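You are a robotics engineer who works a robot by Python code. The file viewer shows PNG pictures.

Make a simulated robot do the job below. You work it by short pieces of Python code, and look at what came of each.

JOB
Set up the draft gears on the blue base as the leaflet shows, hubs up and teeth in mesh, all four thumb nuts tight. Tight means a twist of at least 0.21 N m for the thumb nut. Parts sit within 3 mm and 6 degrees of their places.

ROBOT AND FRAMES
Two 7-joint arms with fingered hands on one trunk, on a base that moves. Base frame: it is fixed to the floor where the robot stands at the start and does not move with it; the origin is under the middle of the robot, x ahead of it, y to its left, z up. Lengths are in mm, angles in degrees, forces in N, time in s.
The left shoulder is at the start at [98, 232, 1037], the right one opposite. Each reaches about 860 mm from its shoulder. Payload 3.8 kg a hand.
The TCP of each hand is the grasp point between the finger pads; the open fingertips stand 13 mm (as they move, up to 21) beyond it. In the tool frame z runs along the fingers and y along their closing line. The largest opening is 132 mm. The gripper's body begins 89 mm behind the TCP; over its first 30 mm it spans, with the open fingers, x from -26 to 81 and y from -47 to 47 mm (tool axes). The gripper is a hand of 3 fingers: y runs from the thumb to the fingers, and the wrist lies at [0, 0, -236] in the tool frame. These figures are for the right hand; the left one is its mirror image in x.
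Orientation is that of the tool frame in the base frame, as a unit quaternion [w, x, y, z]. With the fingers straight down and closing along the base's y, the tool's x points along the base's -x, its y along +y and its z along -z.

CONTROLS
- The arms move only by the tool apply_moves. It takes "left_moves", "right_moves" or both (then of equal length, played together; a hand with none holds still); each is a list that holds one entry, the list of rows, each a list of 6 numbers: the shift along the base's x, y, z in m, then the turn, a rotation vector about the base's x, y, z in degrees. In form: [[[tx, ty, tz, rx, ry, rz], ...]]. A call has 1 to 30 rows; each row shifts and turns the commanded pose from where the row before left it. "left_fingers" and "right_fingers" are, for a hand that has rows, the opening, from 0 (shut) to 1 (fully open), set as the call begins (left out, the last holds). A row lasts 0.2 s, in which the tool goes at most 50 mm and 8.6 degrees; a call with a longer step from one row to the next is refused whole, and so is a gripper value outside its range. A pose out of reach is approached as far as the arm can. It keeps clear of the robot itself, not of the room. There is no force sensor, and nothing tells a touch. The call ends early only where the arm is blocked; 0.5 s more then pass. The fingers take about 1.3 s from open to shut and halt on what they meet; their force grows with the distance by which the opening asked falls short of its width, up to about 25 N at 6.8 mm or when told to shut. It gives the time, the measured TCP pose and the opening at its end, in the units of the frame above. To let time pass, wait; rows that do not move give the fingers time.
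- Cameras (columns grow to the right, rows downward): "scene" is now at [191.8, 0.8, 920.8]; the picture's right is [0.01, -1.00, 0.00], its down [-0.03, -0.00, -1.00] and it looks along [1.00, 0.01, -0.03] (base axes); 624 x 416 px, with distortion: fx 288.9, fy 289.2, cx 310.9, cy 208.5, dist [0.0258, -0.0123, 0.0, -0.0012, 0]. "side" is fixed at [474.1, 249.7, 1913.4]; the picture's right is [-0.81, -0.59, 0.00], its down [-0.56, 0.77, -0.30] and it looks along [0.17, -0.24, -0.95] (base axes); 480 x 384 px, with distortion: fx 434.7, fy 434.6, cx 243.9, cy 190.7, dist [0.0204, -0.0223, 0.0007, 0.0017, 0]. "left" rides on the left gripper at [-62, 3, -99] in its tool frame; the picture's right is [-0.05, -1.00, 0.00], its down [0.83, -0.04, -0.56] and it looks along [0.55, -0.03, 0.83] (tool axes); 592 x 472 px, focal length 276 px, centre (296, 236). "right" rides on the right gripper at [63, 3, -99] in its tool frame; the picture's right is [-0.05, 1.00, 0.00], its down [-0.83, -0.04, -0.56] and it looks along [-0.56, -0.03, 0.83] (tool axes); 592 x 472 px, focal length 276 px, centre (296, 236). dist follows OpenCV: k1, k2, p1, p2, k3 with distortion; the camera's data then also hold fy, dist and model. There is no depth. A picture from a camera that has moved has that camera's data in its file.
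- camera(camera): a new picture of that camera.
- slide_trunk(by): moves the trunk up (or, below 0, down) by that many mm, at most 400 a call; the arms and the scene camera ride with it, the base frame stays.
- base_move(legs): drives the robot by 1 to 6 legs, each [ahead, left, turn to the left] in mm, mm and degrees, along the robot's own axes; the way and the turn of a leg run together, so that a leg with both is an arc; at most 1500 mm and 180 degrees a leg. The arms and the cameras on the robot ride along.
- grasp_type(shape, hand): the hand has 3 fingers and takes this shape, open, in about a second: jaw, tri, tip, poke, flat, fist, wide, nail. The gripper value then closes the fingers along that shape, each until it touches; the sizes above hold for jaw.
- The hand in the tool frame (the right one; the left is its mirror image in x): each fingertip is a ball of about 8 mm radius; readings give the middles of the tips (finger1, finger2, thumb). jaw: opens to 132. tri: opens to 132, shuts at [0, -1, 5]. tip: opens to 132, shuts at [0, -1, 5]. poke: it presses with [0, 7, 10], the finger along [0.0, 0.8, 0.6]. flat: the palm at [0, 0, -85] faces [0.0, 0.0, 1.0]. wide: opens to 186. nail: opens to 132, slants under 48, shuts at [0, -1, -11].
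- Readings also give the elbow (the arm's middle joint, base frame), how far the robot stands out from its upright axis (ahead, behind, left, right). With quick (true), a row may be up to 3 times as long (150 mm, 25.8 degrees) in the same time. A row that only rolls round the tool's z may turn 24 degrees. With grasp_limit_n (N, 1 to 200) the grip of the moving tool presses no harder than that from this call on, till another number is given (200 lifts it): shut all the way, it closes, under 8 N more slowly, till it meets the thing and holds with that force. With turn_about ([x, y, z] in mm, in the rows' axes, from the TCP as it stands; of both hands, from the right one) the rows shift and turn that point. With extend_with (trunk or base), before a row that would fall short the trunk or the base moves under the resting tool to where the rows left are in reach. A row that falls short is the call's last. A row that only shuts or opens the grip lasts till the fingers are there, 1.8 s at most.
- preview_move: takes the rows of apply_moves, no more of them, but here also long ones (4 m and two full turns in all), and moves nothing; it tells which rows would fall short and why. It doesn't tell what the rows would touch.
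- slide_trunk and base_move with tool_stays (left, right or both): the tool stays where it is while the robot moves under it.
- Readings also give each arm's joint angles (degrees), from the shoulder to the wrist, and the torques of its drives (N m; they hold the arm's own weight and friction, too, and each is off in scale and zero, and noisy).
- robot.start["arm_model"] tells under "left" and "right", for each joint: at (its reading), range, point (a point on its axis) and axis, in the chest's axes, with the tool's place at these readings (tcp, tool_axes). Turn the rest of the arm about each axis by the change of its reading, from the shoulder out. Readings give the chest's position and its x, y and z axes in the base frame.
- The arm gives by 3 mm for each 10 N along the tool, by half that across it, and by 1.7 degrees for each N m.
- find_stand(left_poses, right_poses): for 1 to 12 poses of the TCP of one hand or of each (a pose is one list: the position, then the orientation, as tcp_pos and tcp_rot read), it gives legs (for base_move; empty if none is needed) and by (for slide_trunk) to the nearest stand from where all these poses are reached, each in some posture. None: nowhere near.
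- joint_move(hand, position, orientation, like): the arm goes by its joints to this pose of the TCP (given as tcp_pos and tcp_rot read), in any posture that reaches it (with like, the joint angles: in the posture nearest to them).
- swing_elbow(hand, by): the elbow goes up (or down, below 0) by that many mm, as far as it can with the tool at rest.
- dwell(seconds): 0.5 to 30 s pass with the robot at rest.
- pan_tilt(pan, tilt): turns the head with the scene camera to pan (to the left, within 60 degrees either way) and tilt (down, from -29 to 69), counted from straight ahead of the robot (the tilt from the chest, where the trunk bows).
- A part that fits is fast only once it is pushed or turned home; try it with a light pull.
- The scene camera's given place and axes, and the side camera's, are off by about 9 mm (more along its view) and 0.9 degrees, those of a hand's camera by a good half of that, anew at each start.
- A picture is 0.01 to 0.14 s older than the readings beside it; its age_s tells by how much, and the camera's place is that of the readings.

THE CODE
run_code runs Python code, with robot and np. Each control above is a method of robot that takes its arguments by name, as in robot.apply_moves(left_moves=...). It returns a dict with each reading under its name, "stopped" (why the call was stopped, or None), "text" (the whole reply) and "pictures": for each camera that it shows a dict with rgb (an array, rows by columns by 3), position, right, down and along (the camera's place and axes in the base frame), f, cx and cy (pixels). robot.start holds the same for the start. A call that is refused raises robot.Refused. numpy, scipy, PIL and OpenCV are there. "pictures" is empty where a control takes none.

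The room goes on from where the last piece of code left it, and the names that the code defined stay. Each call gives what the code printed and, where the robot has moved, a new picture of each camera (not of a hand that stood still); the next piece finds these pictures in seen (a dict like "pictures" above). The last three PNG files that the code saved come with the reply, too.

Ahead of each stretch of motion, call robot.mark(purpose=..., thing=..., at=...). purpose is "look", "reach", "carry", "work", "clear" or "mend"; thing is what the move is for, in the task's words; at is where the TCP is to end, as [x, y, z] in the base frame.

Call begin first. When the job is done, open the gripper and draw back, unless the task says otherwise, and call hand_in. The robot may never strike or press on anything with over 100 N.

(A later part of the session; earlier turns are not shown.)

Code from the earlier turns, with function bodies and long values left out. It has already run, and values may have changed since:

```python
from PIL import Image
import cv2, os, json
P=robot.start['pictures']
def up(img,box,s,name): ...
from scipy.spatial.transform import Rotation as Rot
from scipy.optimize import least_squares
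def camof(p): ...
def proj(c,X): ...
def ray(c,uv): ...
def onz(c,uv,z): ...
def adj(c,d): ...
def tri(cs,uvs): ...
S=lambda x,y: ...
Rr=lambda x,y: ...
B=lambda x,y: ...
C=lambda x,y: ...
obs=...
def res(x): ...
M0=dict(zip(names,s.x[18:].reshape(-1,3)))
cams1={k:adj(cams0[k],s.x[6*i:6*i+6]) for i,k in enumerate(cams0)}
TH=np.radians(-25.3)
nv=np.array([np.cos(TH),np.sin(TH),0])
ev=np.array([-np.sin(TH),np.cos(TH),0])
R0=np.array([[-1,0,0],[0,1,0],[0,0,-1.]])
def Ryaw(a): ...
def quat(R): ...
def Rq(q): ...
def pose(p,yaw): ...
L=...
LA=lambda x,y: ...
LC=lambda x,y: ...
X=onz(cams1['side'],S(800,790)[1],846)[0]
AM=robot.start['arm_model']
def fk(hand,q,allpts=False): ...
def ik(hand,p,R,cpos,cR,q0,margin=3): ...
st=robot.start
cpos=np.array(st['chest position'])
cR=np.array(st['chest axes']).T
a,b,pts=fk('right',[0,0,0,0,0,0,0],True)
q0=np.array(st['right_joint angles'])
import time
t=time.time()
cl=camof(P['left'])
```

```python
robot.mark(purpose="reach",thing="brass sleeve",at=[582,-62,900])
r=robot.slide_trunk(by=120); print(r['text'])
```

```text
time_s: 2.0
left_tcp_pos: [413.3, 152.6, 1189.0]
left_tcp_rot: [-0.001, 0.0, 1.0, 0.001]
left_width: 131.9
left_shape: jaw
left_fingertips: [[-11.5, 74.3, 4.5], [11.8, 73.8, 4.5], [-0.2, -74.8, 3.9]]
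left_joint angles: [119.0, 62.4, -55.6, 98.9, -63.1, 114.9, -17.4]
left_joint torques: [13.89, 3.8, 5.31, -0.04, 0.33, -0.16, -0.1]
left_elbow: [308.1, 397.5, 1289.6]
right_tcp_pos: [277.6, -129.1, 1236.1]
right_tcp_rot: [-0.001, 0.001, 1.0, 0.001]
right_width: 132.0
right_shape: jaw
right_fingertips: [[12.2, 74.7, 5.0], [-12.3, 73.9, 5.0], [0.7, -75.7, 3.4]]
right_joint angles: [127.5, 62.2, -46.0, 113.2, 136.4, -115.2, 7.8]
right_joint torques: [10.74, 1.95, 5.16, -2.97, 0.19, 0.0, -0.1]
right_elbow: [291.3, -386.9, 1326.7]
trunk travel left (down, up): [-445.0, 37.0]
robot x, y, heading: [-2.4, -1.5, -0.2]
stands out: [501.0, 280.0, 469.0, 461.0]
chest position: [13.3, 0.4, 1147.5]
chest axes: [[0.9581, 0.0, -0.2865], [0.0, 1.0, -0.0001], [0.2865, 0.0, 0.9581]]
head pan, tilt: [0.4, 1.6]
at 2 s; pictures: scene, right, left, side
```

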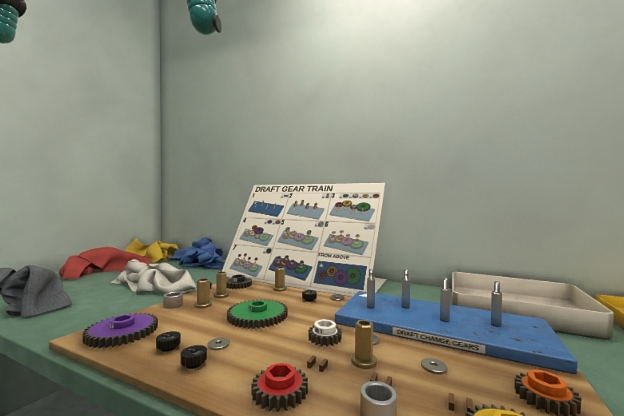

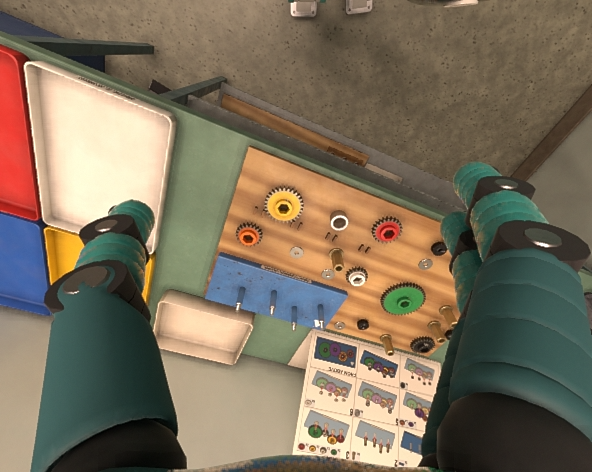

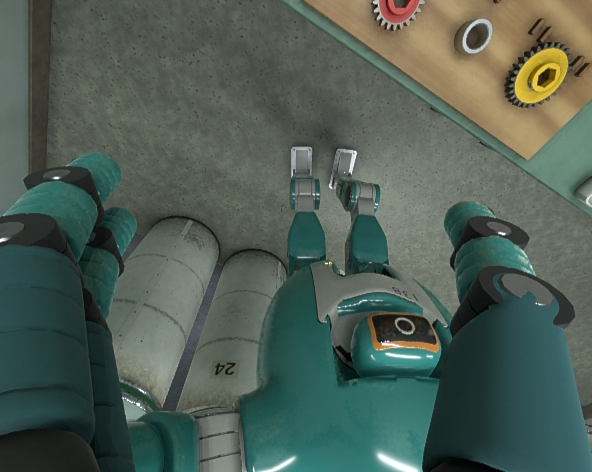

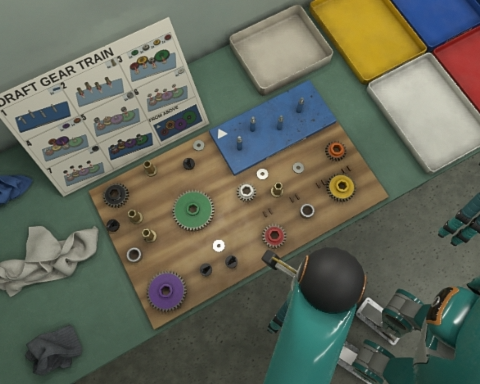

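```python
VIEWS=[]  # (name, picture dict, readings)
VIEWS.append(('start',P,robot.start)); VIEWS.append(('up',dict(seen),r))
cl=camof(seen['left'])
for X in onz(cl,[(47,5),(46,160)],0): print('wall',X@nv,X@ev)
print(seen['scene']['position'],seen['scene']['along'])
cpos=np.array(r['chest position']); cR=np.array(r['chest axes']).T; q0=np.array(r['right_joint angles'])
NE={n:np.array([X@nv,X@ev]) for n,X in M0.items()}
for nr,er in [(135,490),(150,470),(150,510)]:
    out=[]
    for n,z in [('s4t',990),('s4t',900),('s2t',990),('slB',900),('nD',870),('wC',865),('red',878),('nB',870),('spA',875),('purple',878)]:
        q,e=ik('right',[NE[n][0]-nr,NE[n][1]-er,z],R0,cpos,cR,np.array([80,50,-40,80,130,-90,-30.]))
        out.append((n,round(float(e),1),int(q[3]),int(q[5]),int(q[6])))
    print(nr,er,out)
```

```text
wall 60.76070867152844 1196.068930317178
wall -575.2416457265772 1182.910960774337
[ 209.2    0.8 1059.7] [ 1.    0.01 -0.03]
135 490 [('s4t', 0.0, 58, -98, -82), ('s4t', 0.0, 60, -88, -81), ('s2t', 0.0, 68, -101, -63), ('slB', 0.0, 44, -88, -48), ('nD', 0.0, 51, -85, -27), ('wC', 0.0, 56, -86, -54), ('red', 0.0, 139, -92, -14), ('nB', 0.0, 134, -99, 5), ('spA', 0.0, 133, -75, -36), ('purple', 0.0, 111, -95, 13)]
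150 470 [('s4t', 0.0, 67, -99, -76), ('s4t', 0.0, 69, -88, -75), ('s2t', 0.0, 75, -101, -57), ('slB', 0.0, 49, -88, -43), ('nD', 0.0, 51, -86, -25), ('wC', 0.0, 62, -86, -49), ('red', 2.0, 140, -111, -12), ('nB', 0.0, 135, -100, 10), ('spA', 0.0, 137, -76, -31), ('purple', 0.0, 109, -95, 16)]
150 510 [('s4t', 0.0, 61, -98, -83), ('s4t', 0.0, 62, -88, -82), ('s2t', 0.0, 72, -100, -63), ('slB', 0.0, 55, -89, -43), ('nD', 0.0, 62, -87, -23), ('wC', 0.0, 64, -86, -53), ('red', 1.0, 140, -111, -20), ('nB', 0.0, 139, -99, 5), ('spA', 0.0, 134, -69, -40), ('purple', 0.0, 116, -97, 16)]
at 2 s; pictures: none, as the robot has not moved
```

```python
d=142*nv+480*ev-np.array([-2.4,-1.5,0]); th=np.radians(-25.1)
leg=(th/2)/np.sin(th/2)*Rot.from_euler('z',-th/2+np.radians(0.2)).as_matrix()@d
print(leg)
robot.mark(purpose="reach",thing="brass sleeve",at=[582,-62,900])
r=robot.base_move(legs=[[float(leg[0]),float(leg[1]),-25.1]]); print(r['text'])
robot.mark(purpose="look",thing="blue base and parts",at=r['right_tcp_pos'])
r=robot.pan_tilt(pan=-22,tilt=28); print(r['text'])
p=np.array(r['robot x, y, heading']); print(p[:2]@nv[:2],p[:2]@ev[:2])
```

```text
[246.89 443.2    0.  ]
time_s: 6.6
left_tcp_pos: [768.1, 345.0, 1190.3]
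left_tcp_rot: [0.001, 0.217, 0.976, 0.0]
left_width: 131.9
left_shape: jaw
left_fingertips: [[-11.5, 74.3, 4.5], [11.8, 73.8, 4.5], [-0.2, -74.8, 3.9]]
left_joint angles: [119.2, 62.4, -55.5, 99.0, -63.1, 115.0, -17.3]
left_joint torques: [13.79, 3.4, 4.97, -0.15, 0.25, -0.18, -0.16]
left_elbow: [778.6, 610.2, 1288.0]
right_tcp_pos: [527.7, 148.9, 1236.3]
right_tcp_rot: [0.001, 0.218, 0.976, -0.001]
right_width: 132.0
right_shape: jaw
right_fingertips: [[12.2, 74.7, 5.0], [-12.3, 73.9, 5.0], [0.7, -75.7, 3.4]]
right_joint angles: [127.7, 62.2, -45.9, 113.2, 136.5, -115.3, 7.9]
right_joint torques: [10.17, 2.21, 4.9, -2.61, 0.08, 0.12, -0.15]
right_elbow: [430.9, -92.8, 1329.2]
trunk travel left (down, up): [-443.0, 38.0]
robot x, y, heading: [331.3, 379.1, -25.2]
stands out: [499.0, 280.0, 468.0, 462.0]
chest position: [342.1, 376.7, 1148.5]
chest axes: [[0.8685, -0.4053, -0.2854], [0.423, 0.9061, 0.0005], [0.2584, -0.1212, 0.9584]]
head pan, tilt: [0.4, 1.6]
time_s: 7.9
left_tcp_pos: [768.7, 346.6, 1190.6]
left_tcp_rot: [0.001, 0.217, 0.976, -0.001]
left_width: 131.9
left_shape: jaw
left_fingertips: [[-11.5, 74.3, 4.5], [11.8, 73.8, 4.5], [-0.2, -74.8, 3.9]]
left_joint angles: [119.2, 62.4, -55.5, 99.0, -63.1, 115.0, -17.3]
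left_joint torques: [13.54, 3.43, 5.19, -0.24, 0.27, -0.23, -0.14]
left_elbow: [778.6, 610.2, 1288.0]
right_tcp_pos: [527.1, 150.1, 1236.4]
right_tcp_rot: [0.001, 0.218, 0.976, -0.001]
right_width: 132.0
right_shape: jaw
right_fingertips: [[12.2, 74.7, 5.0], [-12.3, 73.9, 5.0], [0.7, -75.7, 3.4]]
right_joint angles: [127.7, 62.2, -45.9, 113.2, 136.5, -115.3, 7.9]
right_joint torques: [10.39, 1.9, 4.73, -2.92, 0.1, 0.08, -0.14]
right_elbow: [430.9, -92.8, 1329.2]
trunk travel left (down, up): [-443.0, 38.0]
robot x, y, heading: [331.5, 379.3, -25.2]
stands out: [499.0, 280.0, 469.0, 461.0]
chest position: [342.6, 377.7, 1147.5]
chest axes: [[0.8683, -0.4054, -0.2858], [0.423, 0.9061, 0.0], [0.259, -0.1209, 0.9583]]
head pan, tilt: [-21.9, 28.0]
137.60652762978594 484.5876427991875
at 8 s; pictures: scene, right, left, side
```

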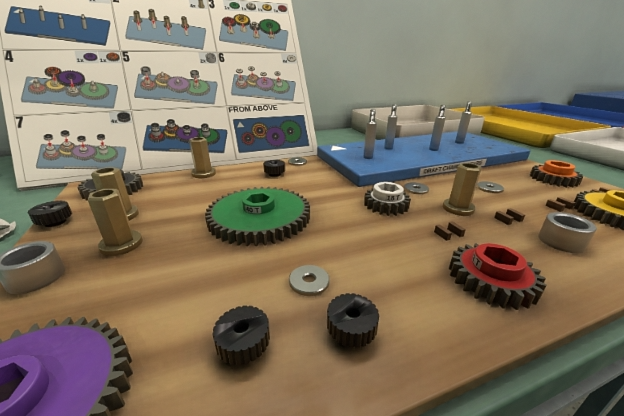

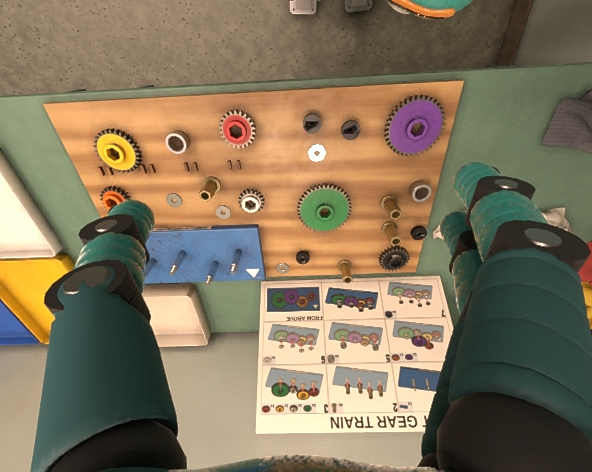

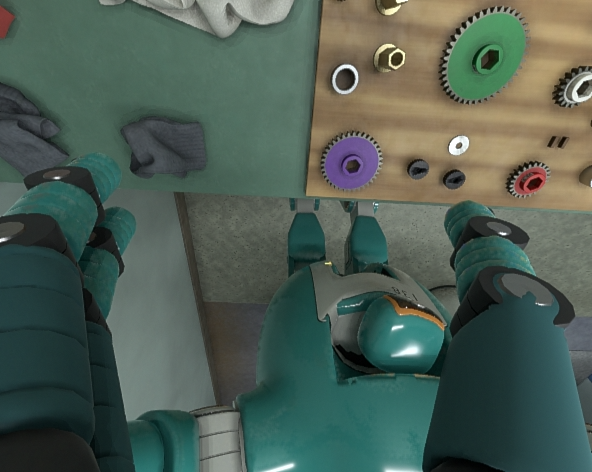

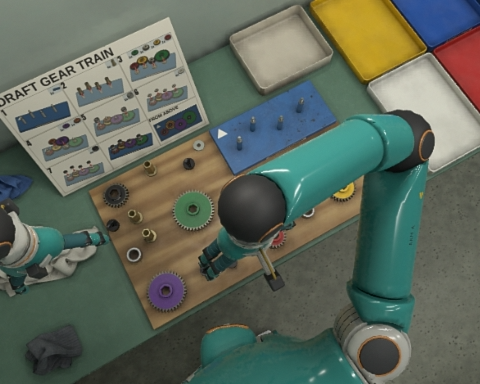

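```python
VIEWS.append(('stand',dict(seen),r))
print({k:v for k,v in r.items() if k not in('text','pictures')})
print({k:v for k,v in seen['right'].items() if k!='rgb'})
up(seen['scene']['rgb'],(0,0,320,190),4.5,'a.png')
up(seen['right']['rgb'],(245,265,465,445),6,'b.png')
up(seen['scene']['rgb'],(300,90,624,320),4.5,'c.png')
```

```text
{'stopped': None, 'time_s': 7.9, 'left_tcp_pos': [768.7, 346.6, 1190.6], 'left_tcp_rot': [0.001, 0.217, 0.976, -0.001], 'left_width': 131.9, 'left_shape': 'jaw', 'left_fingertips': [[-11.5, 74.3, 4.5], [11.8, 73.8, 4.5], [-0.2, -74.8, 3.9]], 'left_joint angles': [119.2, 62.4, -55.5, 99.0, -63.1, 115.0, -17.3], 'left_joint torques': [13.54, 3.43, 5.19, -0.24, 0.27, -0.23, -0.14], 'left_elbow': [778.6, 610.2, 1288.0], 'right_tcp_pos': [527.1, 150.1, 1236.4], 'right_tcp_rot': [0.001, 0.218, 0.976, -0.001], 'right_width': 132.0, 'right_shape': 'jaw', 'right_fingertips': [[12.2, 74.7, 5.0], [-12.3, 73.9, 5.0], [0.7, -75.7, 3.4]], 'right_joint angles': [127.7, 62.2, -45.9, 113.2, 136.5, -115.3, 7.9], 'right_joint torques': [10.39, 1.9, 4.73, -2.92, 0.1, 0.08, -0.14], 'right_elbow': [430.9, -92.8, 1329.2], 'trunk travel left (down, up)': [-443.0, 38.0], 'robot x, y, heading': [331.5, 379.3, -25.2], 'stands out': [499.0, 280.0, 469.0, 461.0], 'chest position': [342.6, 377.7, 1147.5], 'chest axes': [[0.8683, -0.4054, -0.2858], [0.423, 0.9061, 0.0], [0.259, -0.1209, 0.9583]], 'head pan, tilt': [-21.9, 28.0]}
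{'position': array([ 474.4,  179.5, 1336.5]), 'right': array([0.47, 0.88, 0.  ]), 'down': array([ 0.73, -0.39,  0.56]), 'along': array([ 0.49, -0.26, -0.83]), 'f': 275.8, 'cx': 296.0, 'cy': 236.0, 'age_s': 0.099}
at 8 s; pictures: a.png, b.png, c.png
```

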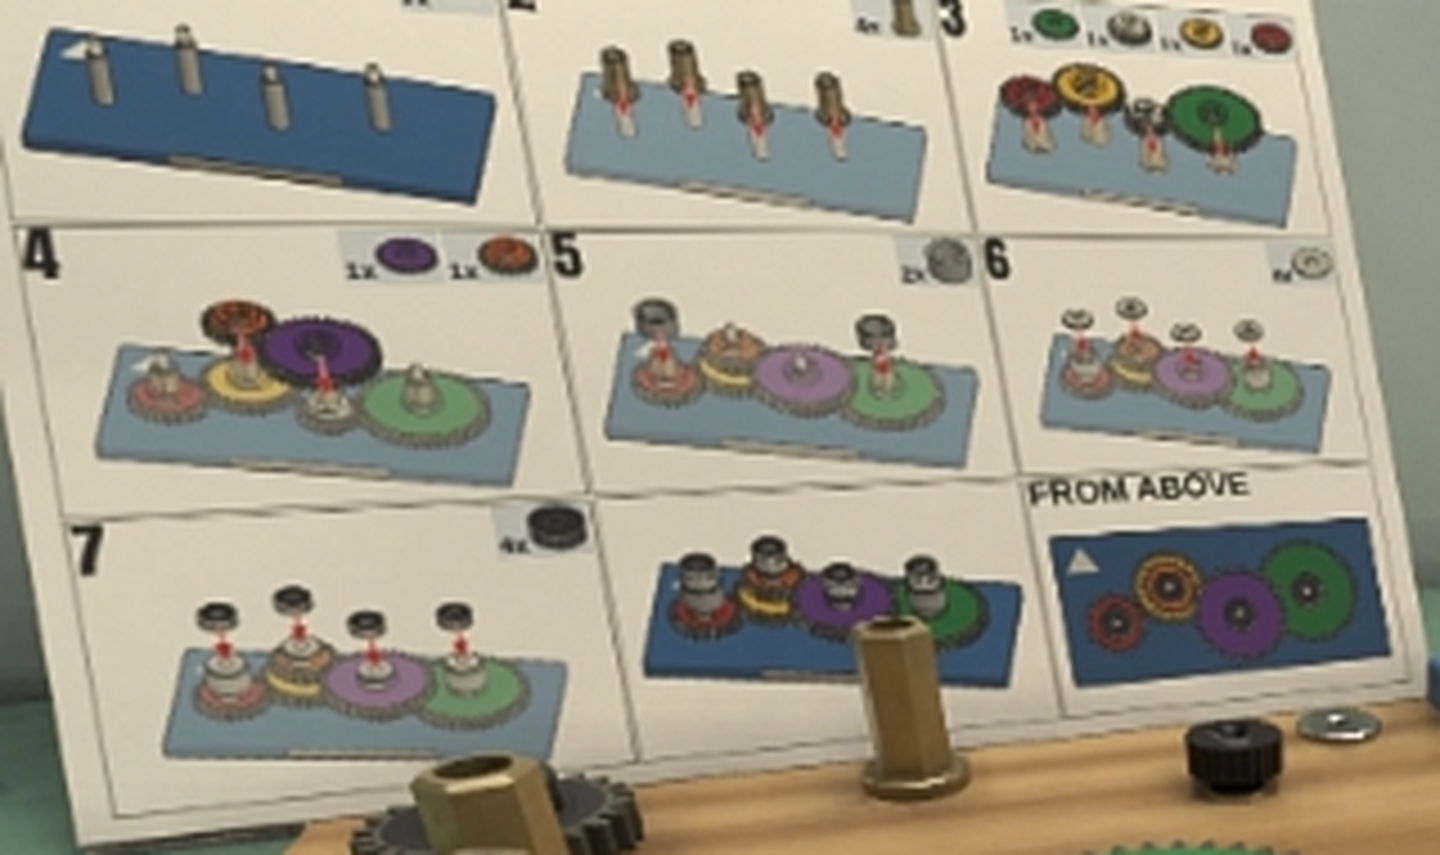

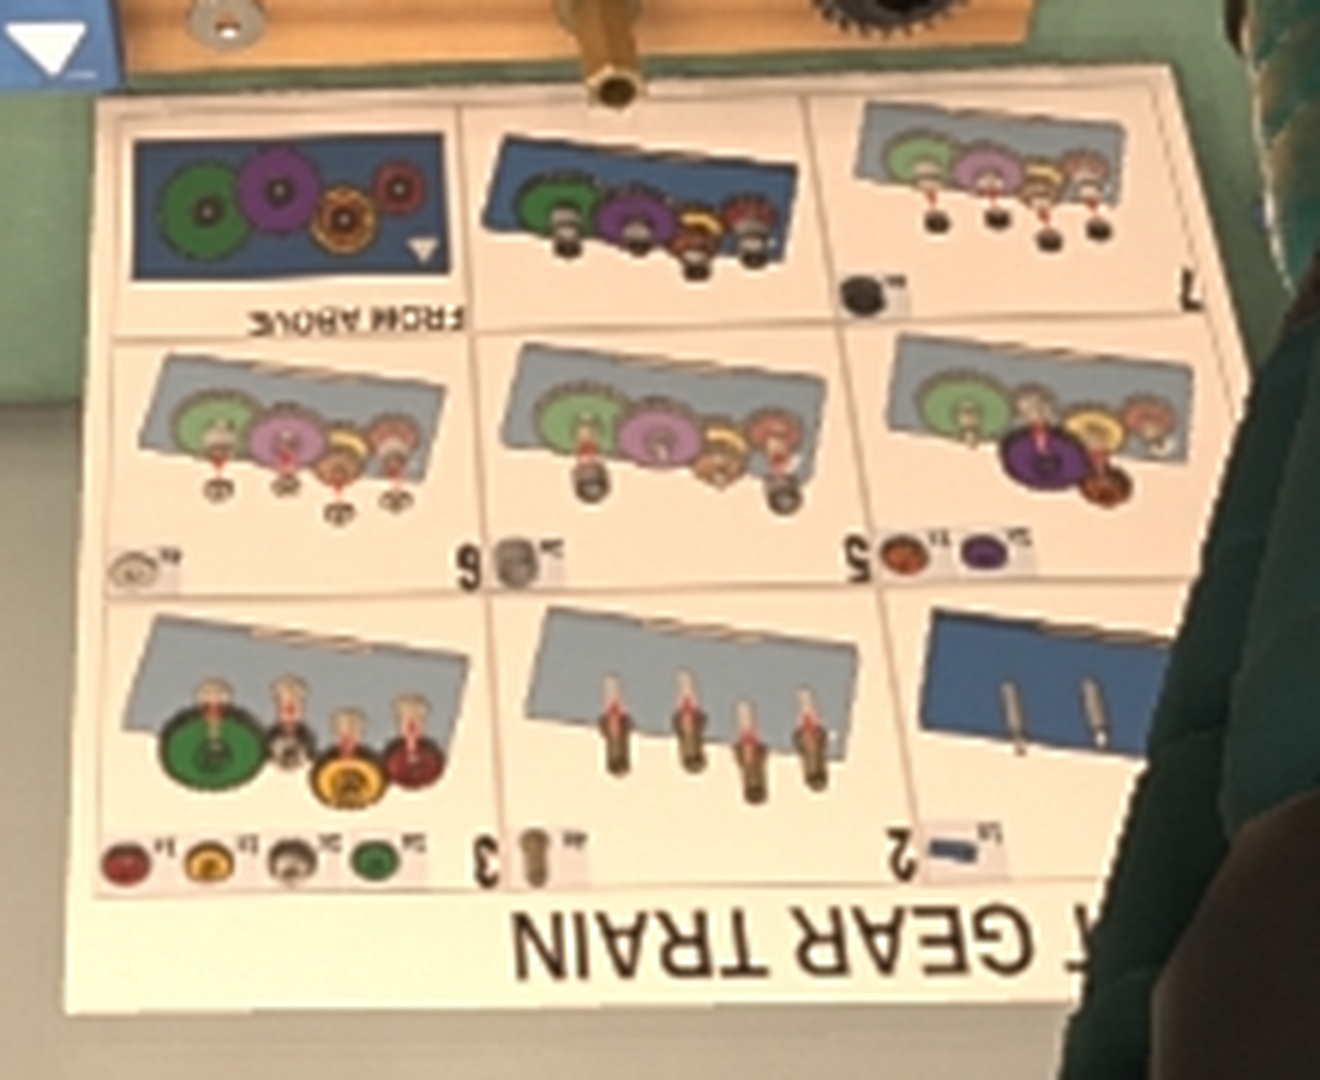

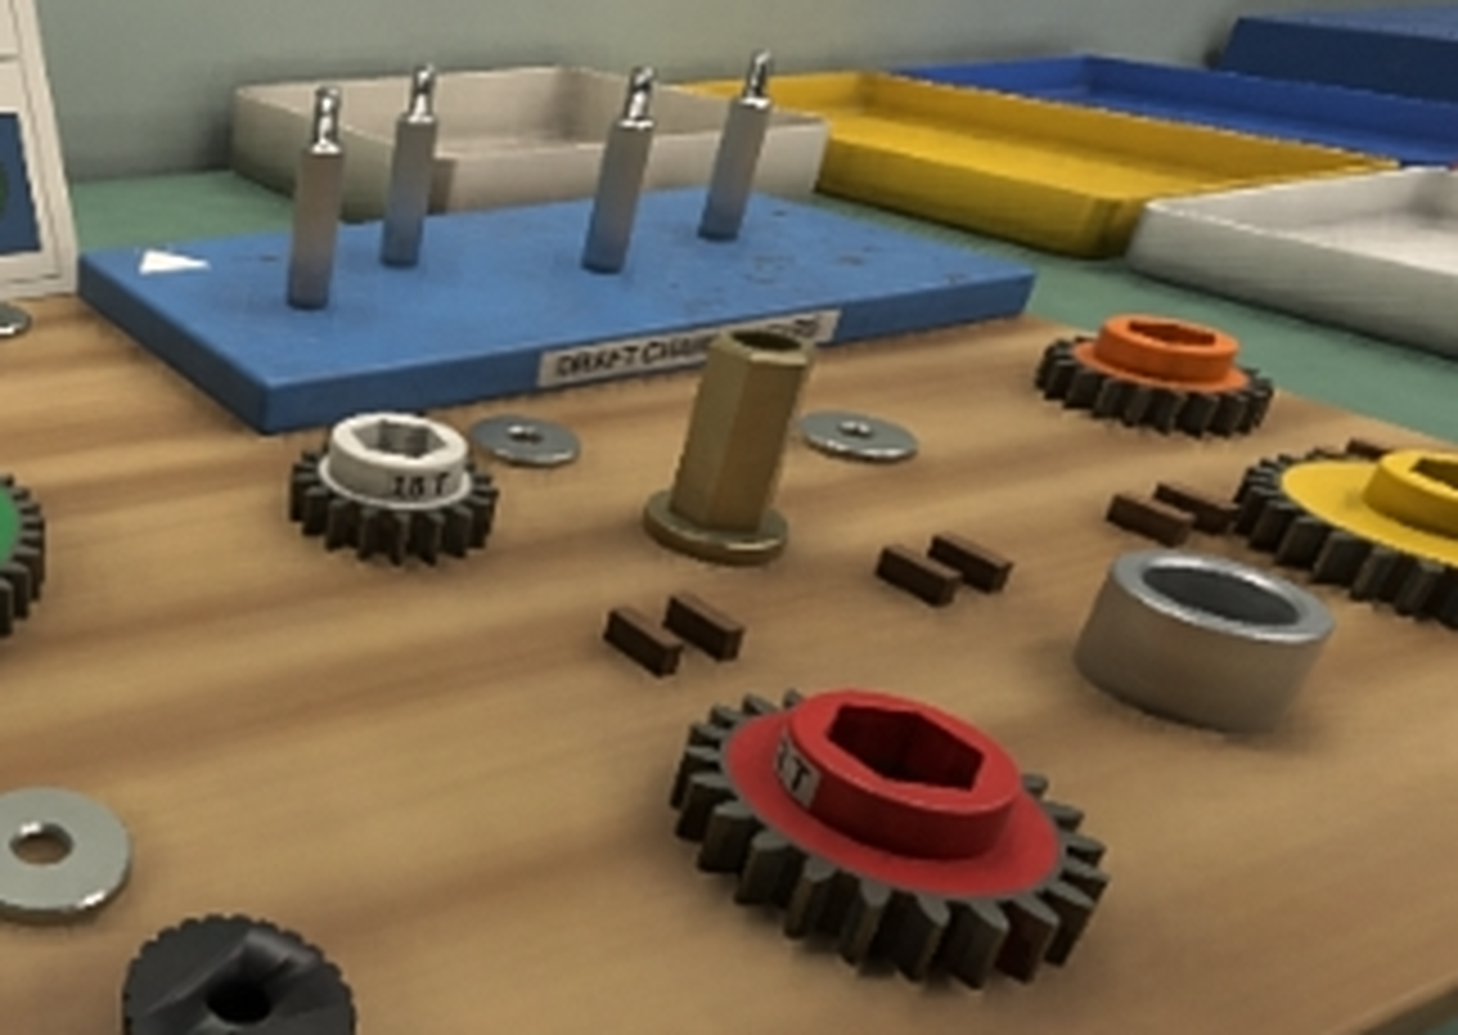

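```python
up(seen['right']['rgb'],(30,70,270,300),6,'a.png')
up(seen['right']['rgb'],(240,70,480,300),6,'b.png')
up(seen['scene']['rgb'],(0,130,390,416),3.6,'c.png')
```

```text
at 8 s; pictures: a.png, b.png, c.png
```

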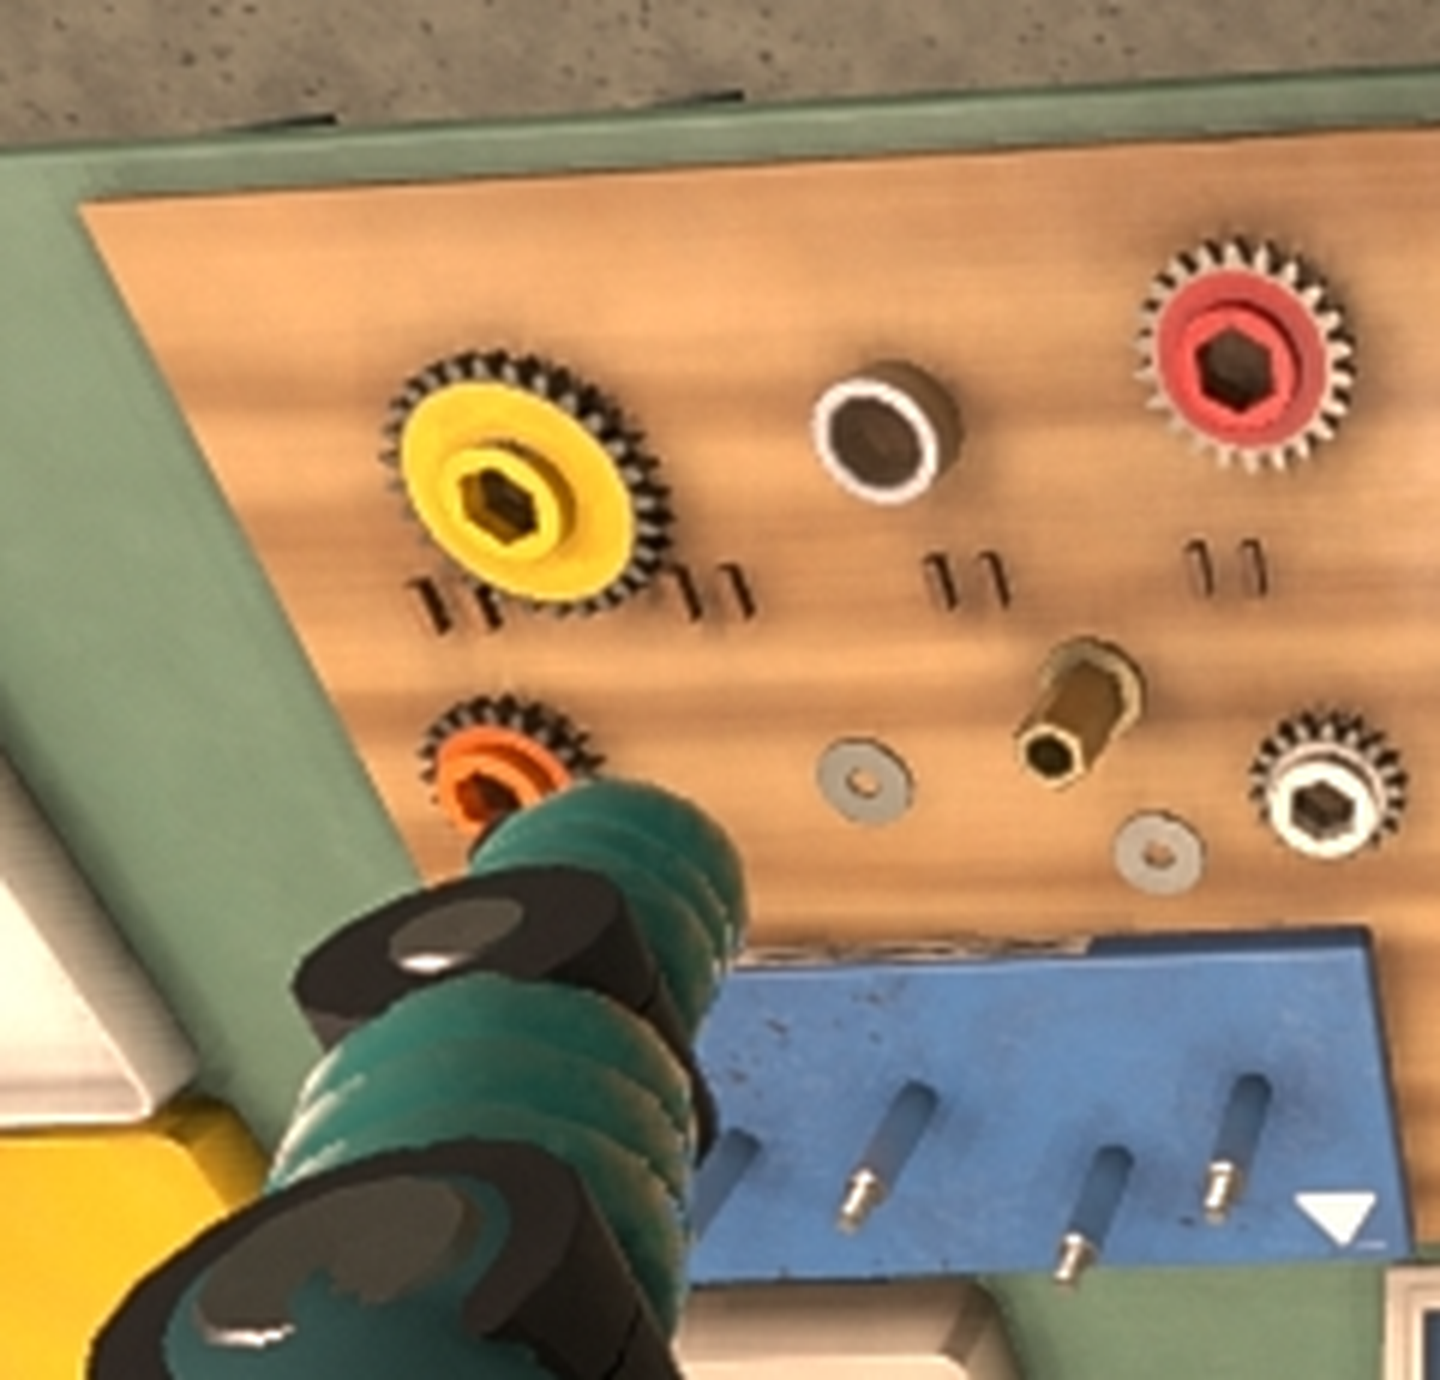

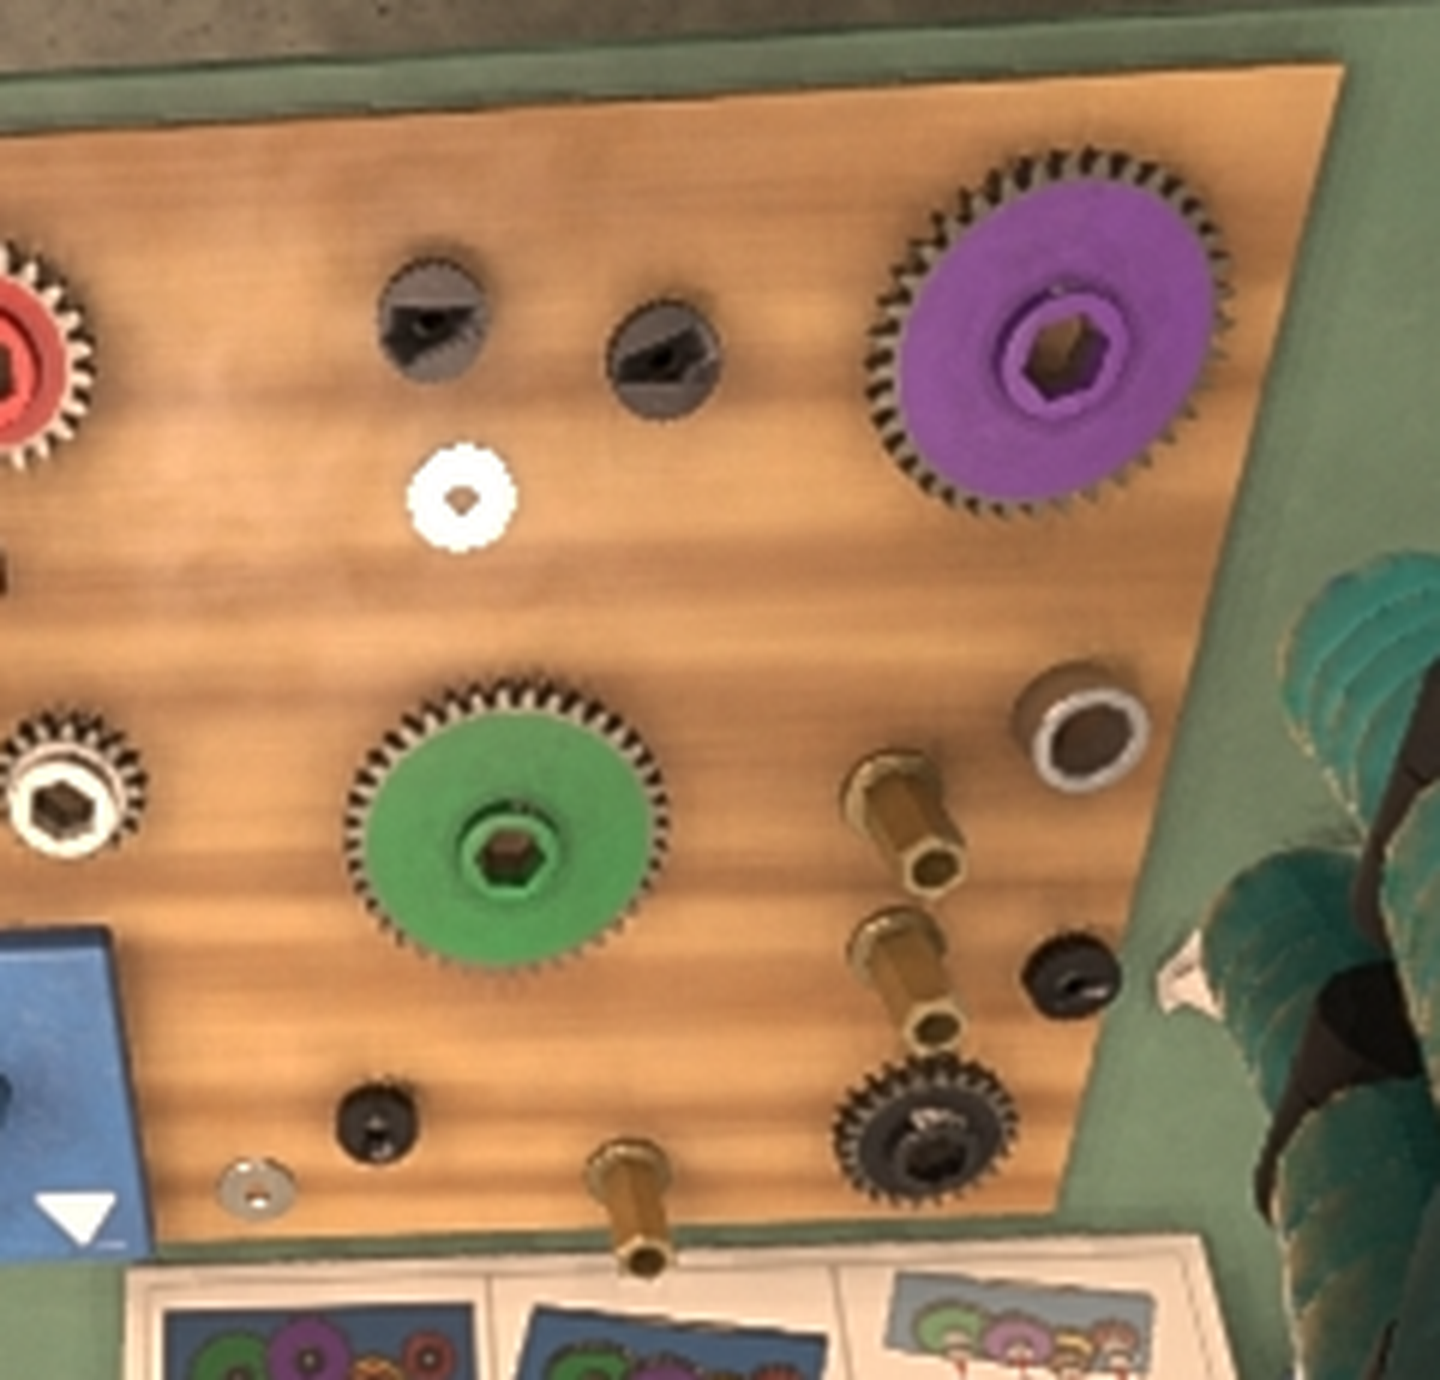

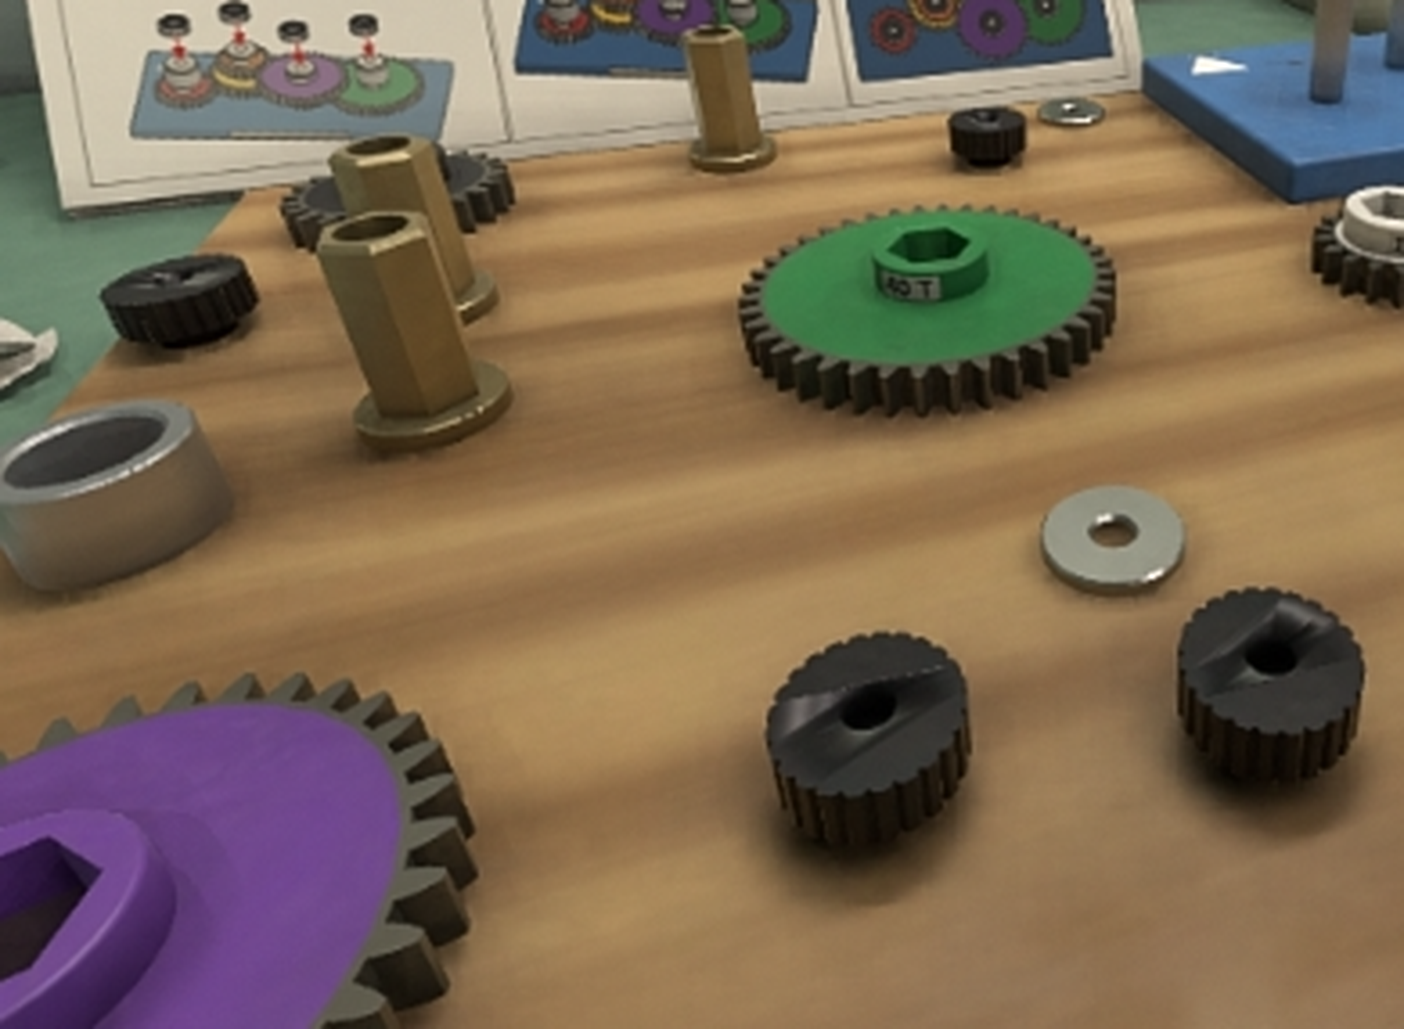

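```python
Rw=np.array([nv,ev,[0,0,1.]]).T   # W -> base
def camW(p):
    c=camof(p); c['R']=Rw.T@c['R']; c['t']=Rw.T@c['t']; return c
def mount(c,d):
    c=dict(c); c['t']=c['t']+c['R']@d[:3]; c['R']=c['R']@Rot.from_rotvec(np.radians(d[3:6])).as_matrix(); return c
OBS={}  # (view index, cam) -> {name:uv}
for n,l in obs.items():
    for c,u in l: OBS.setdefault((0,c),{})[n]=u
def add(key,o,s,d):
    for n,(x,y) in d.items(): OBS.setdefault(key,{})[n]=(o[0]+x/s,o[1]+y/s)
add((0,'side'),(70,70),4,dict(nD=(171,621),black=(178,495),c3=(75,485)))
add((2,'right'),(30,70),6,dict(c1=(80,207),yellow=(500,505),spA=(879,440),red=(1233,369),wA=(864,782),wB=(1158,854),slA=(1048,754),white=(1322,808),b2=(1368,953),s1t=(1215,1212),s2t=(1066,1274),s3t=(849,1221),s1b=(1252,1090),s2b=(1115,1162),s3b=(918,1098),t1=(1294,1195),t2=(1378,1192),t3=(1343,1245)))
add((2,'right'),(240,70),6,dict(c2=(1345,65),purple=(1065,355),nB=(430,323),nC=(661,360),wD=(462,497),green=(510,858),spB=(1089,741),slD=(933,865),slC=(935,1027),slB=(645,1260),wC=(255,1190),nA=(376,1130),nD=(1075,983),black=(932,1160),c3=(1057,1210)))
add((2,'scene'),(0,130),3.6,dict(slB=(711,33),nA=(988,116),wC=(1070,109),green=(929,244),slC=(381,147),slD=(372,227),spB=(86,447),wD=(1113,529),nC=(869,708),nB=(1270,655),nD=(176,279),c3=(247,190)))
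add((2,'scene'),(300,90),4.5,dict(s1t=(328,92),s2t=(424,69),s3t=(643,71),s4t=(762,55),s1b=(307,299),s2b=(400,258),s3b=(603,263),s4b=(718,233),b2=(268,386),b1=(1037,271),white=(401,437),wB=(525,436),wA=(857,432),slA=(766,343),orange=(1170,335),spA=(1221,591),red=(905,745),t1=(139,272),t2=(156,250),t3=(209,264)))
GROUPS=[['s1t','s2t','s3t','s4t'],['s1b','s2b','s3b','s4b','b1','b2','b3','t1','t2','t3'],['wA','wB','wC','wD'],['slA','slB','slC','slD'],['yellow','orange','red','white','green','purple'],['c1','c2','c3'],['nA','nB','nC','nD'],['spA','spB']]
def BA():
    keys=list(OBS); cs0={k:camW(VIEWS[k[0]][1][k[1]]) for k in keys}; cn=['scene','side','right']
    names=sorted({n for k in keys for n in OBS[k] if sum(n in OBS[j] for j in keys)>1}); ix={n:i for i,n in enumerate(names)}
    X0=np.array([tri([cs0[k] for k in keys if n in OBS[k]],[OBS[k][n] for k in keys if n in OBS[k]]) for n in names])
    nk=len(keys)
    def cams(x): return {k:mount(mount(cs0[k],x[6*cn.index(k[1]):][:6]),x[18+6*i:][:6]) for i,k in enumerate(keys)}
    def res(x):
        cs=cams(x); X=x[18+6*nk:].reshape(-1,3); r=[]
        for k in keys:
            ns=[n for n in OBS[k] if n in ix]
            r.append(((proj(cs[k],X[[ix[n] for n in ns]])-np.array([OBS[k][n] for n in ns]))/0.4).ravel())
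        r.append(x[:18]/np.array([5,5,7,.5,.5,.5]*2+[3,3,3,.3,.3,.3]))
        r.append(x[18:18+6*nk]/np.tile([.6,.6,.6,.08,.08,.08],nk))
        for g in GROUPS:
            z=np.array([X[ix[n],2] for n in g if n in ix]); r.append((z-z.mean())/0.3)
        for i in '1234': r.append((X[ix['s'+i+'t'],:2]-X[ix['s'+i+'b'],:2])/0.5)
        return np.concatenate(r)
    s=least_squares(res,np.r_[np.zeros(18+6*nk),X0.ravel()],loss='soft_l1',max_nfev=30)
    return dict(zip(names,s.x[18+6*nk:].reshape(-1,3))),dict(zip(cn,s.x[:18].reshape(3,6))),cams(s.x),s
M,MT,CS,s=BA()
print(MT,np.sqrt(np.mean(s.fun**2))); print(s.x[18:18+6*len(OBS)].reshape(-1,6))
for n in M: print(n,M[n])
def ortho(img,c,ctr,z,half,ppm):
    # top view: up = +n, left = +e
    N=int(2*half*ppm); g=(np.arange(N)+.5)/ppm-half
    E,Nn=np.meshgrid(ctr[1]-g,ctr[0]-g); uv=proj(c,np.c_[Nn.ravel(),E.ravel(),np.full(N*N,z)])-0.5
    return cv2.remap(img,uv[:,0].reshape(N,N).astype('f4'),uv[:,1].reshape(N,N).astype('f4'),cv2.INTER_CUBIC)
rows=[]
for k in [(2,'scene'),(2,'right')]:
    rows.append(np.hstack([ortho(VIEWS[k[0]][1][k[1]]['rgb'],CS[k],M[n],M[n][2],18,9) for n in ['slA','slB','slC','slD']]))
Image.fromarray(np.vstack(rows)).save('a.png')
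```

```text
{'scene': array([-3.96,  1.24, 10.  ,  0.12, -0.26, -0.54]), 'side': array([ 1.3 ,  0.45, -8.81, -0.35,  0.33,  0.29]), 'right': array([ 0.28,  0.22, -0.47, -0.34, -0.44, -0.18])} 2.6977184202281097
[[ 0.12  0.03 -2.53 -0.01  0.01  0.01]
 [-0.05 -0.93 -0.43  0.02  0.    0.01]
 [ 0.43  0.58 -0.41 -0.05  0.05 -0.02]
 [ 0.21  1.06  0.49 -0.04 -0.02 -0.03]
 [-0.48 -0.38  3.69  0.05 -0.06  0.01]]
b1 [646.39 -41.15 871.95]
b2 [647.15 268.28 871.79]
b3 [789.58 -43.6  871.02]
black [756.44 561.9  861.16]
c1 [406.1  -48.45 853.54]
c2 [407.34 615.61 853.67]
c3 [794.09 616.72 853.53]
green [615.66 403.75 876.46]
nA [729.23 356.99 870.92]
nB [454.48 382.   871.  ]
nC [467.52 444.71 870.82]
nD [676.01 595.33 870.89]
orange [576.45   4.01 876.52]
purple [469.7  549.76 876.55]
red [458.65 258.98 876.55]
s1b [702.44 222.4  873.98]
s1t [702.36 222.49 938.78]
s2b [732.13 166.81 874.04]
s2t [731.94 166.81 938.65]
s3b [700.87 103.24 874.01]
s3t [700.8  103.32 938.74]
s4b [718.71  32.39 873.97]
s4t [718.58  32.7  938.66]
slA [555.58 193.96 904.15]
slB [764.69 451.14 904.09]
slC [668.33 537.67 904.08]
slD [609.21 528.23 904.18]
spA [472.77 157.01 876.36]
spB [582.75 579.46 876.17]
t1 [752.59 243.28 873.69]
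t2 [728.89 264.73 881.83]
t3 [750.91 239.05 874.04]
wA [584.49 113.04 857.89]
wB [615.32 202.52 857.89]
wC [767.68 310.22 857.86]
wD [505.89 389.99 857.91]
white [591.52 263.2  876.66]
yellow [485.01  45.99 876.73]
at 8 s; pictures: a.png
```

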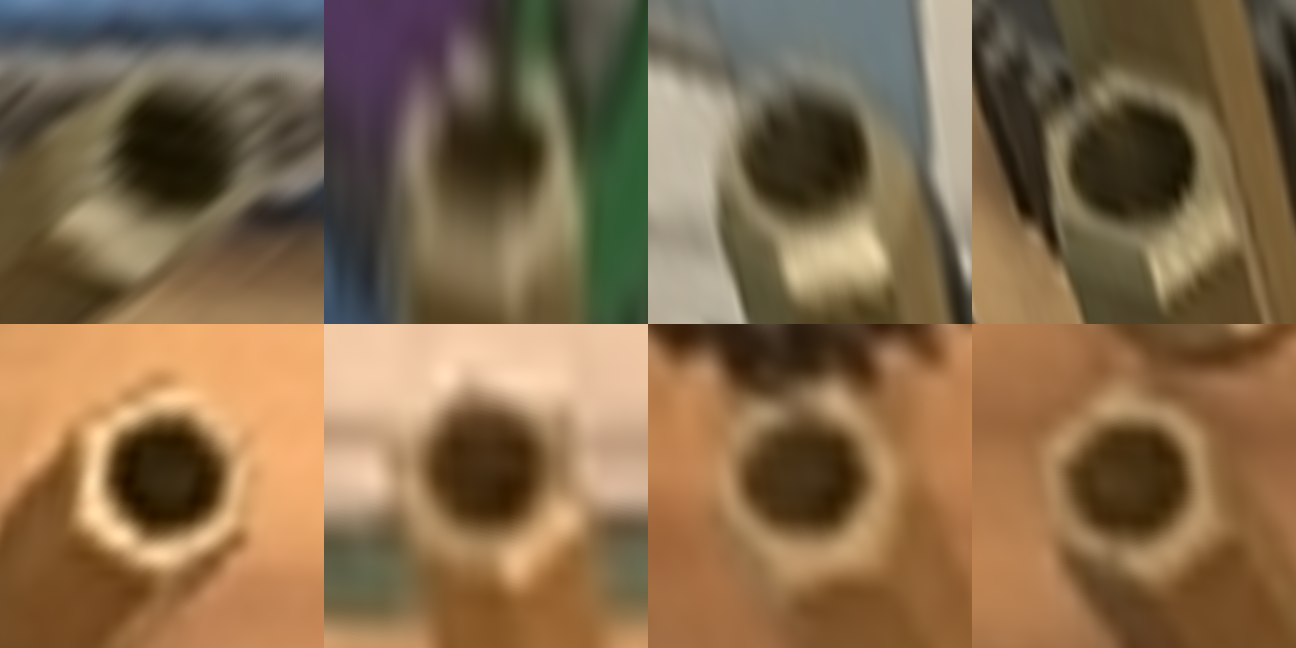

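```python
add((2,'scene'),(300,90),4.5,dict(t2=(139,272),t3=(156,250),t1=(209,264)))
OBS[(0,'side')].pop('black')
M,MT,CS,s=BA(); print(MT,np.sqrt(np.mean(s.fun**2)),M['slA'],M['s4t'],M['c1'],M['c2'])
def tcpW(r,h='right'): return Rw.T@np.array(r[h+'_tcp_pos']), Rw.T@Rq(r[h+'_tcp_rot'])
def yawof(R): return float(np.degrees(np.arctan2(-R[1,0],-R[0,0])))
def tilt(R): return np.degrees(R[:2,2])
p,R=tcpW(r); CMD={'p':p.copy(),'yaw':yawof(R)}
print(p,yawof(R),tilt(R),tcpW(r,'left')[0])
def plan(wps,v=35,w=8,rad=25,ease=True,start=None):
    """wps: list of (n,e,z,yaw); returns absolute rows in W (n,e,z,yaw), corners rounded"""
    s0=np.r_[CMD['p'],CMD['yaw']] if start is None else np.array(start,float)
    pts=[s0]+[np.array(a,float) for a in wps]; sc=np.array([1/v,1/v,1/v,1/w])
    dense=[pts[0]]
    for i in range(1,len(pts)-1):
        a,b,c=pts[i-1:i+2]; la=np.linalg.norm((b-a)[:3]); lc=np.linalg.norm((c-b)[:3])
        ra=min(rad/max(la,1e-6),.5); rc=min(rad/max(lc,1e-6),.5)
        p0=b+(a-b)*ra; p2=b+(c-b)*rc
        dense+=[(1-t)**2*p0+2*t*(1-t)*b+t*t*p2 for t in np.linspace(0,1,9)]
    dense.append(pts[-1]); dense=np.array(dense); d=np.diff(dense,axis=0)*sc
    L=np.r_[0,np.cumsum(np.maximum(np.linalg.norm(d[:,:3],axis=1),np.abs(d[:,3]))+1e-9)]
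    if ease and L[-1]>1.2:
        n=int(np.ceil(L[-1]+1.2)); wt=np.ones(n); wt[0]=.55; wt[-1]=.35
        if n>3: wt[-2]=.8
        u=np.cumsum(wt)/wt.sum()*L[-1]
    else:
        n=max(1,int(np.ceil(L[-1]-1e-6))); u=np.arange(1,n+1)/n*L[-1]
    return np.array([np.interp(u,L,dense[:,k]) for k in range(4)]).T
def torows(ab,start=None):
    s0=np.r_[CMD['p'],CMD['yaw']] if start is None else start
    d=np.diff(np.vstack([s0,ab]),axis=0)
    return [[*(float(x) for x in Rw@a[:3]/1000),0.,0.,float(a[3])] for a in d]
LOG=[]
def status(r):
    p,R=tcpW(r)
    print('t',r['time_s'],'stopped',r['stopped'],'| cmd',CMD['p'],round(CMD['yaw'],2),'| err',p-CMD['p'],'dyaw %.2f'%((yawof(R)-CMD['yaw']+180)%360-180),'tilt',tilt(R),'| w',r['right_width'],r['right_fingertips'],'\n  q',r['right_joint angles'],'tq',r['right_joint torques'],'chest z',r['chest position'][2])
def run(ab,f=None,left=None,quiet=False,**kw):
    global r
    ab=np.atleast_2d(ab)
    for i in range(0,len(ab),30):
        part=ab[i:i+30]; a=dict(right_moves=[torows(part)],**kw)
        if f is not None: a['right_fingers']=float(f)
        if left is not None: a['left_moves']=[left]
        r=robot.apply_moves(**a)
        CMD['p']=part[-1,:3].copy(); CMD['yaw']=float(part[-1,3])
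        LOG.append((CMD['p'].copy(),CMD['yaw'],{k:v for k,v in r.items() if k!='pictures'}))
        if r['stopped']: print('STOPPED',r['text']); break
    if not quiet: status(r)
    return r
def mark(purpose,thing,p): robot.mark(purpose=purpose,thing=thing,at=[float(round(x,1)) for x in Rw@np.array(p[:3],float)])
tgt=[*M['slA'][:2],950,-5]
ab=plan([[*M['slA'][:2],1010,-5],tgt],v=38,rad=60)
dl=Rw@np.array([-60,190,-20.])/1000/len(ab); lrows=[[*map(float,dl),0,0,0]]*len(ab)
print(len(ab)); print(robot.preview_move(right_moves=[torows(ab)],left_moves=[lrows])['text'])
```

```text
{'scene': array([-3.52,  1.31, 10.7 ,  0.11, -0.32, -0.59]), 'side': array([  1.14,   0.69, -10.02,  -0.37,   0.35,   0.21]), 'right': array([ 0.18,  0.27,  0.33, -0.32, -0.4 , -0.25])} 1.000659409314129 [555.13 194.25 904.19] [718.02  33.59 938.59] [406.41 -48.11 853.  ] [406.69 614.59 854.62]
[ 412.4   360.96 1236.4 ] 0.1182024653236787 [ 0.14 -0.09] [ 546.85  641.87 1190.6 ]
11
every row is in reach
left fingertips at the last pose, as now bent (base frame): [[839.0, 605.0, 1166.0], [817.0, 615.0, 1166.0], [765.0, 475.0, 1167.0]]
right fingertips at the last pose, as now bent (base frame): [[613.0, 8.0, 946.0], [633.0, -4.0, 946.0], [548.0, -127.0, 947.0]]
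at 8 s; pictures: scene, side
```

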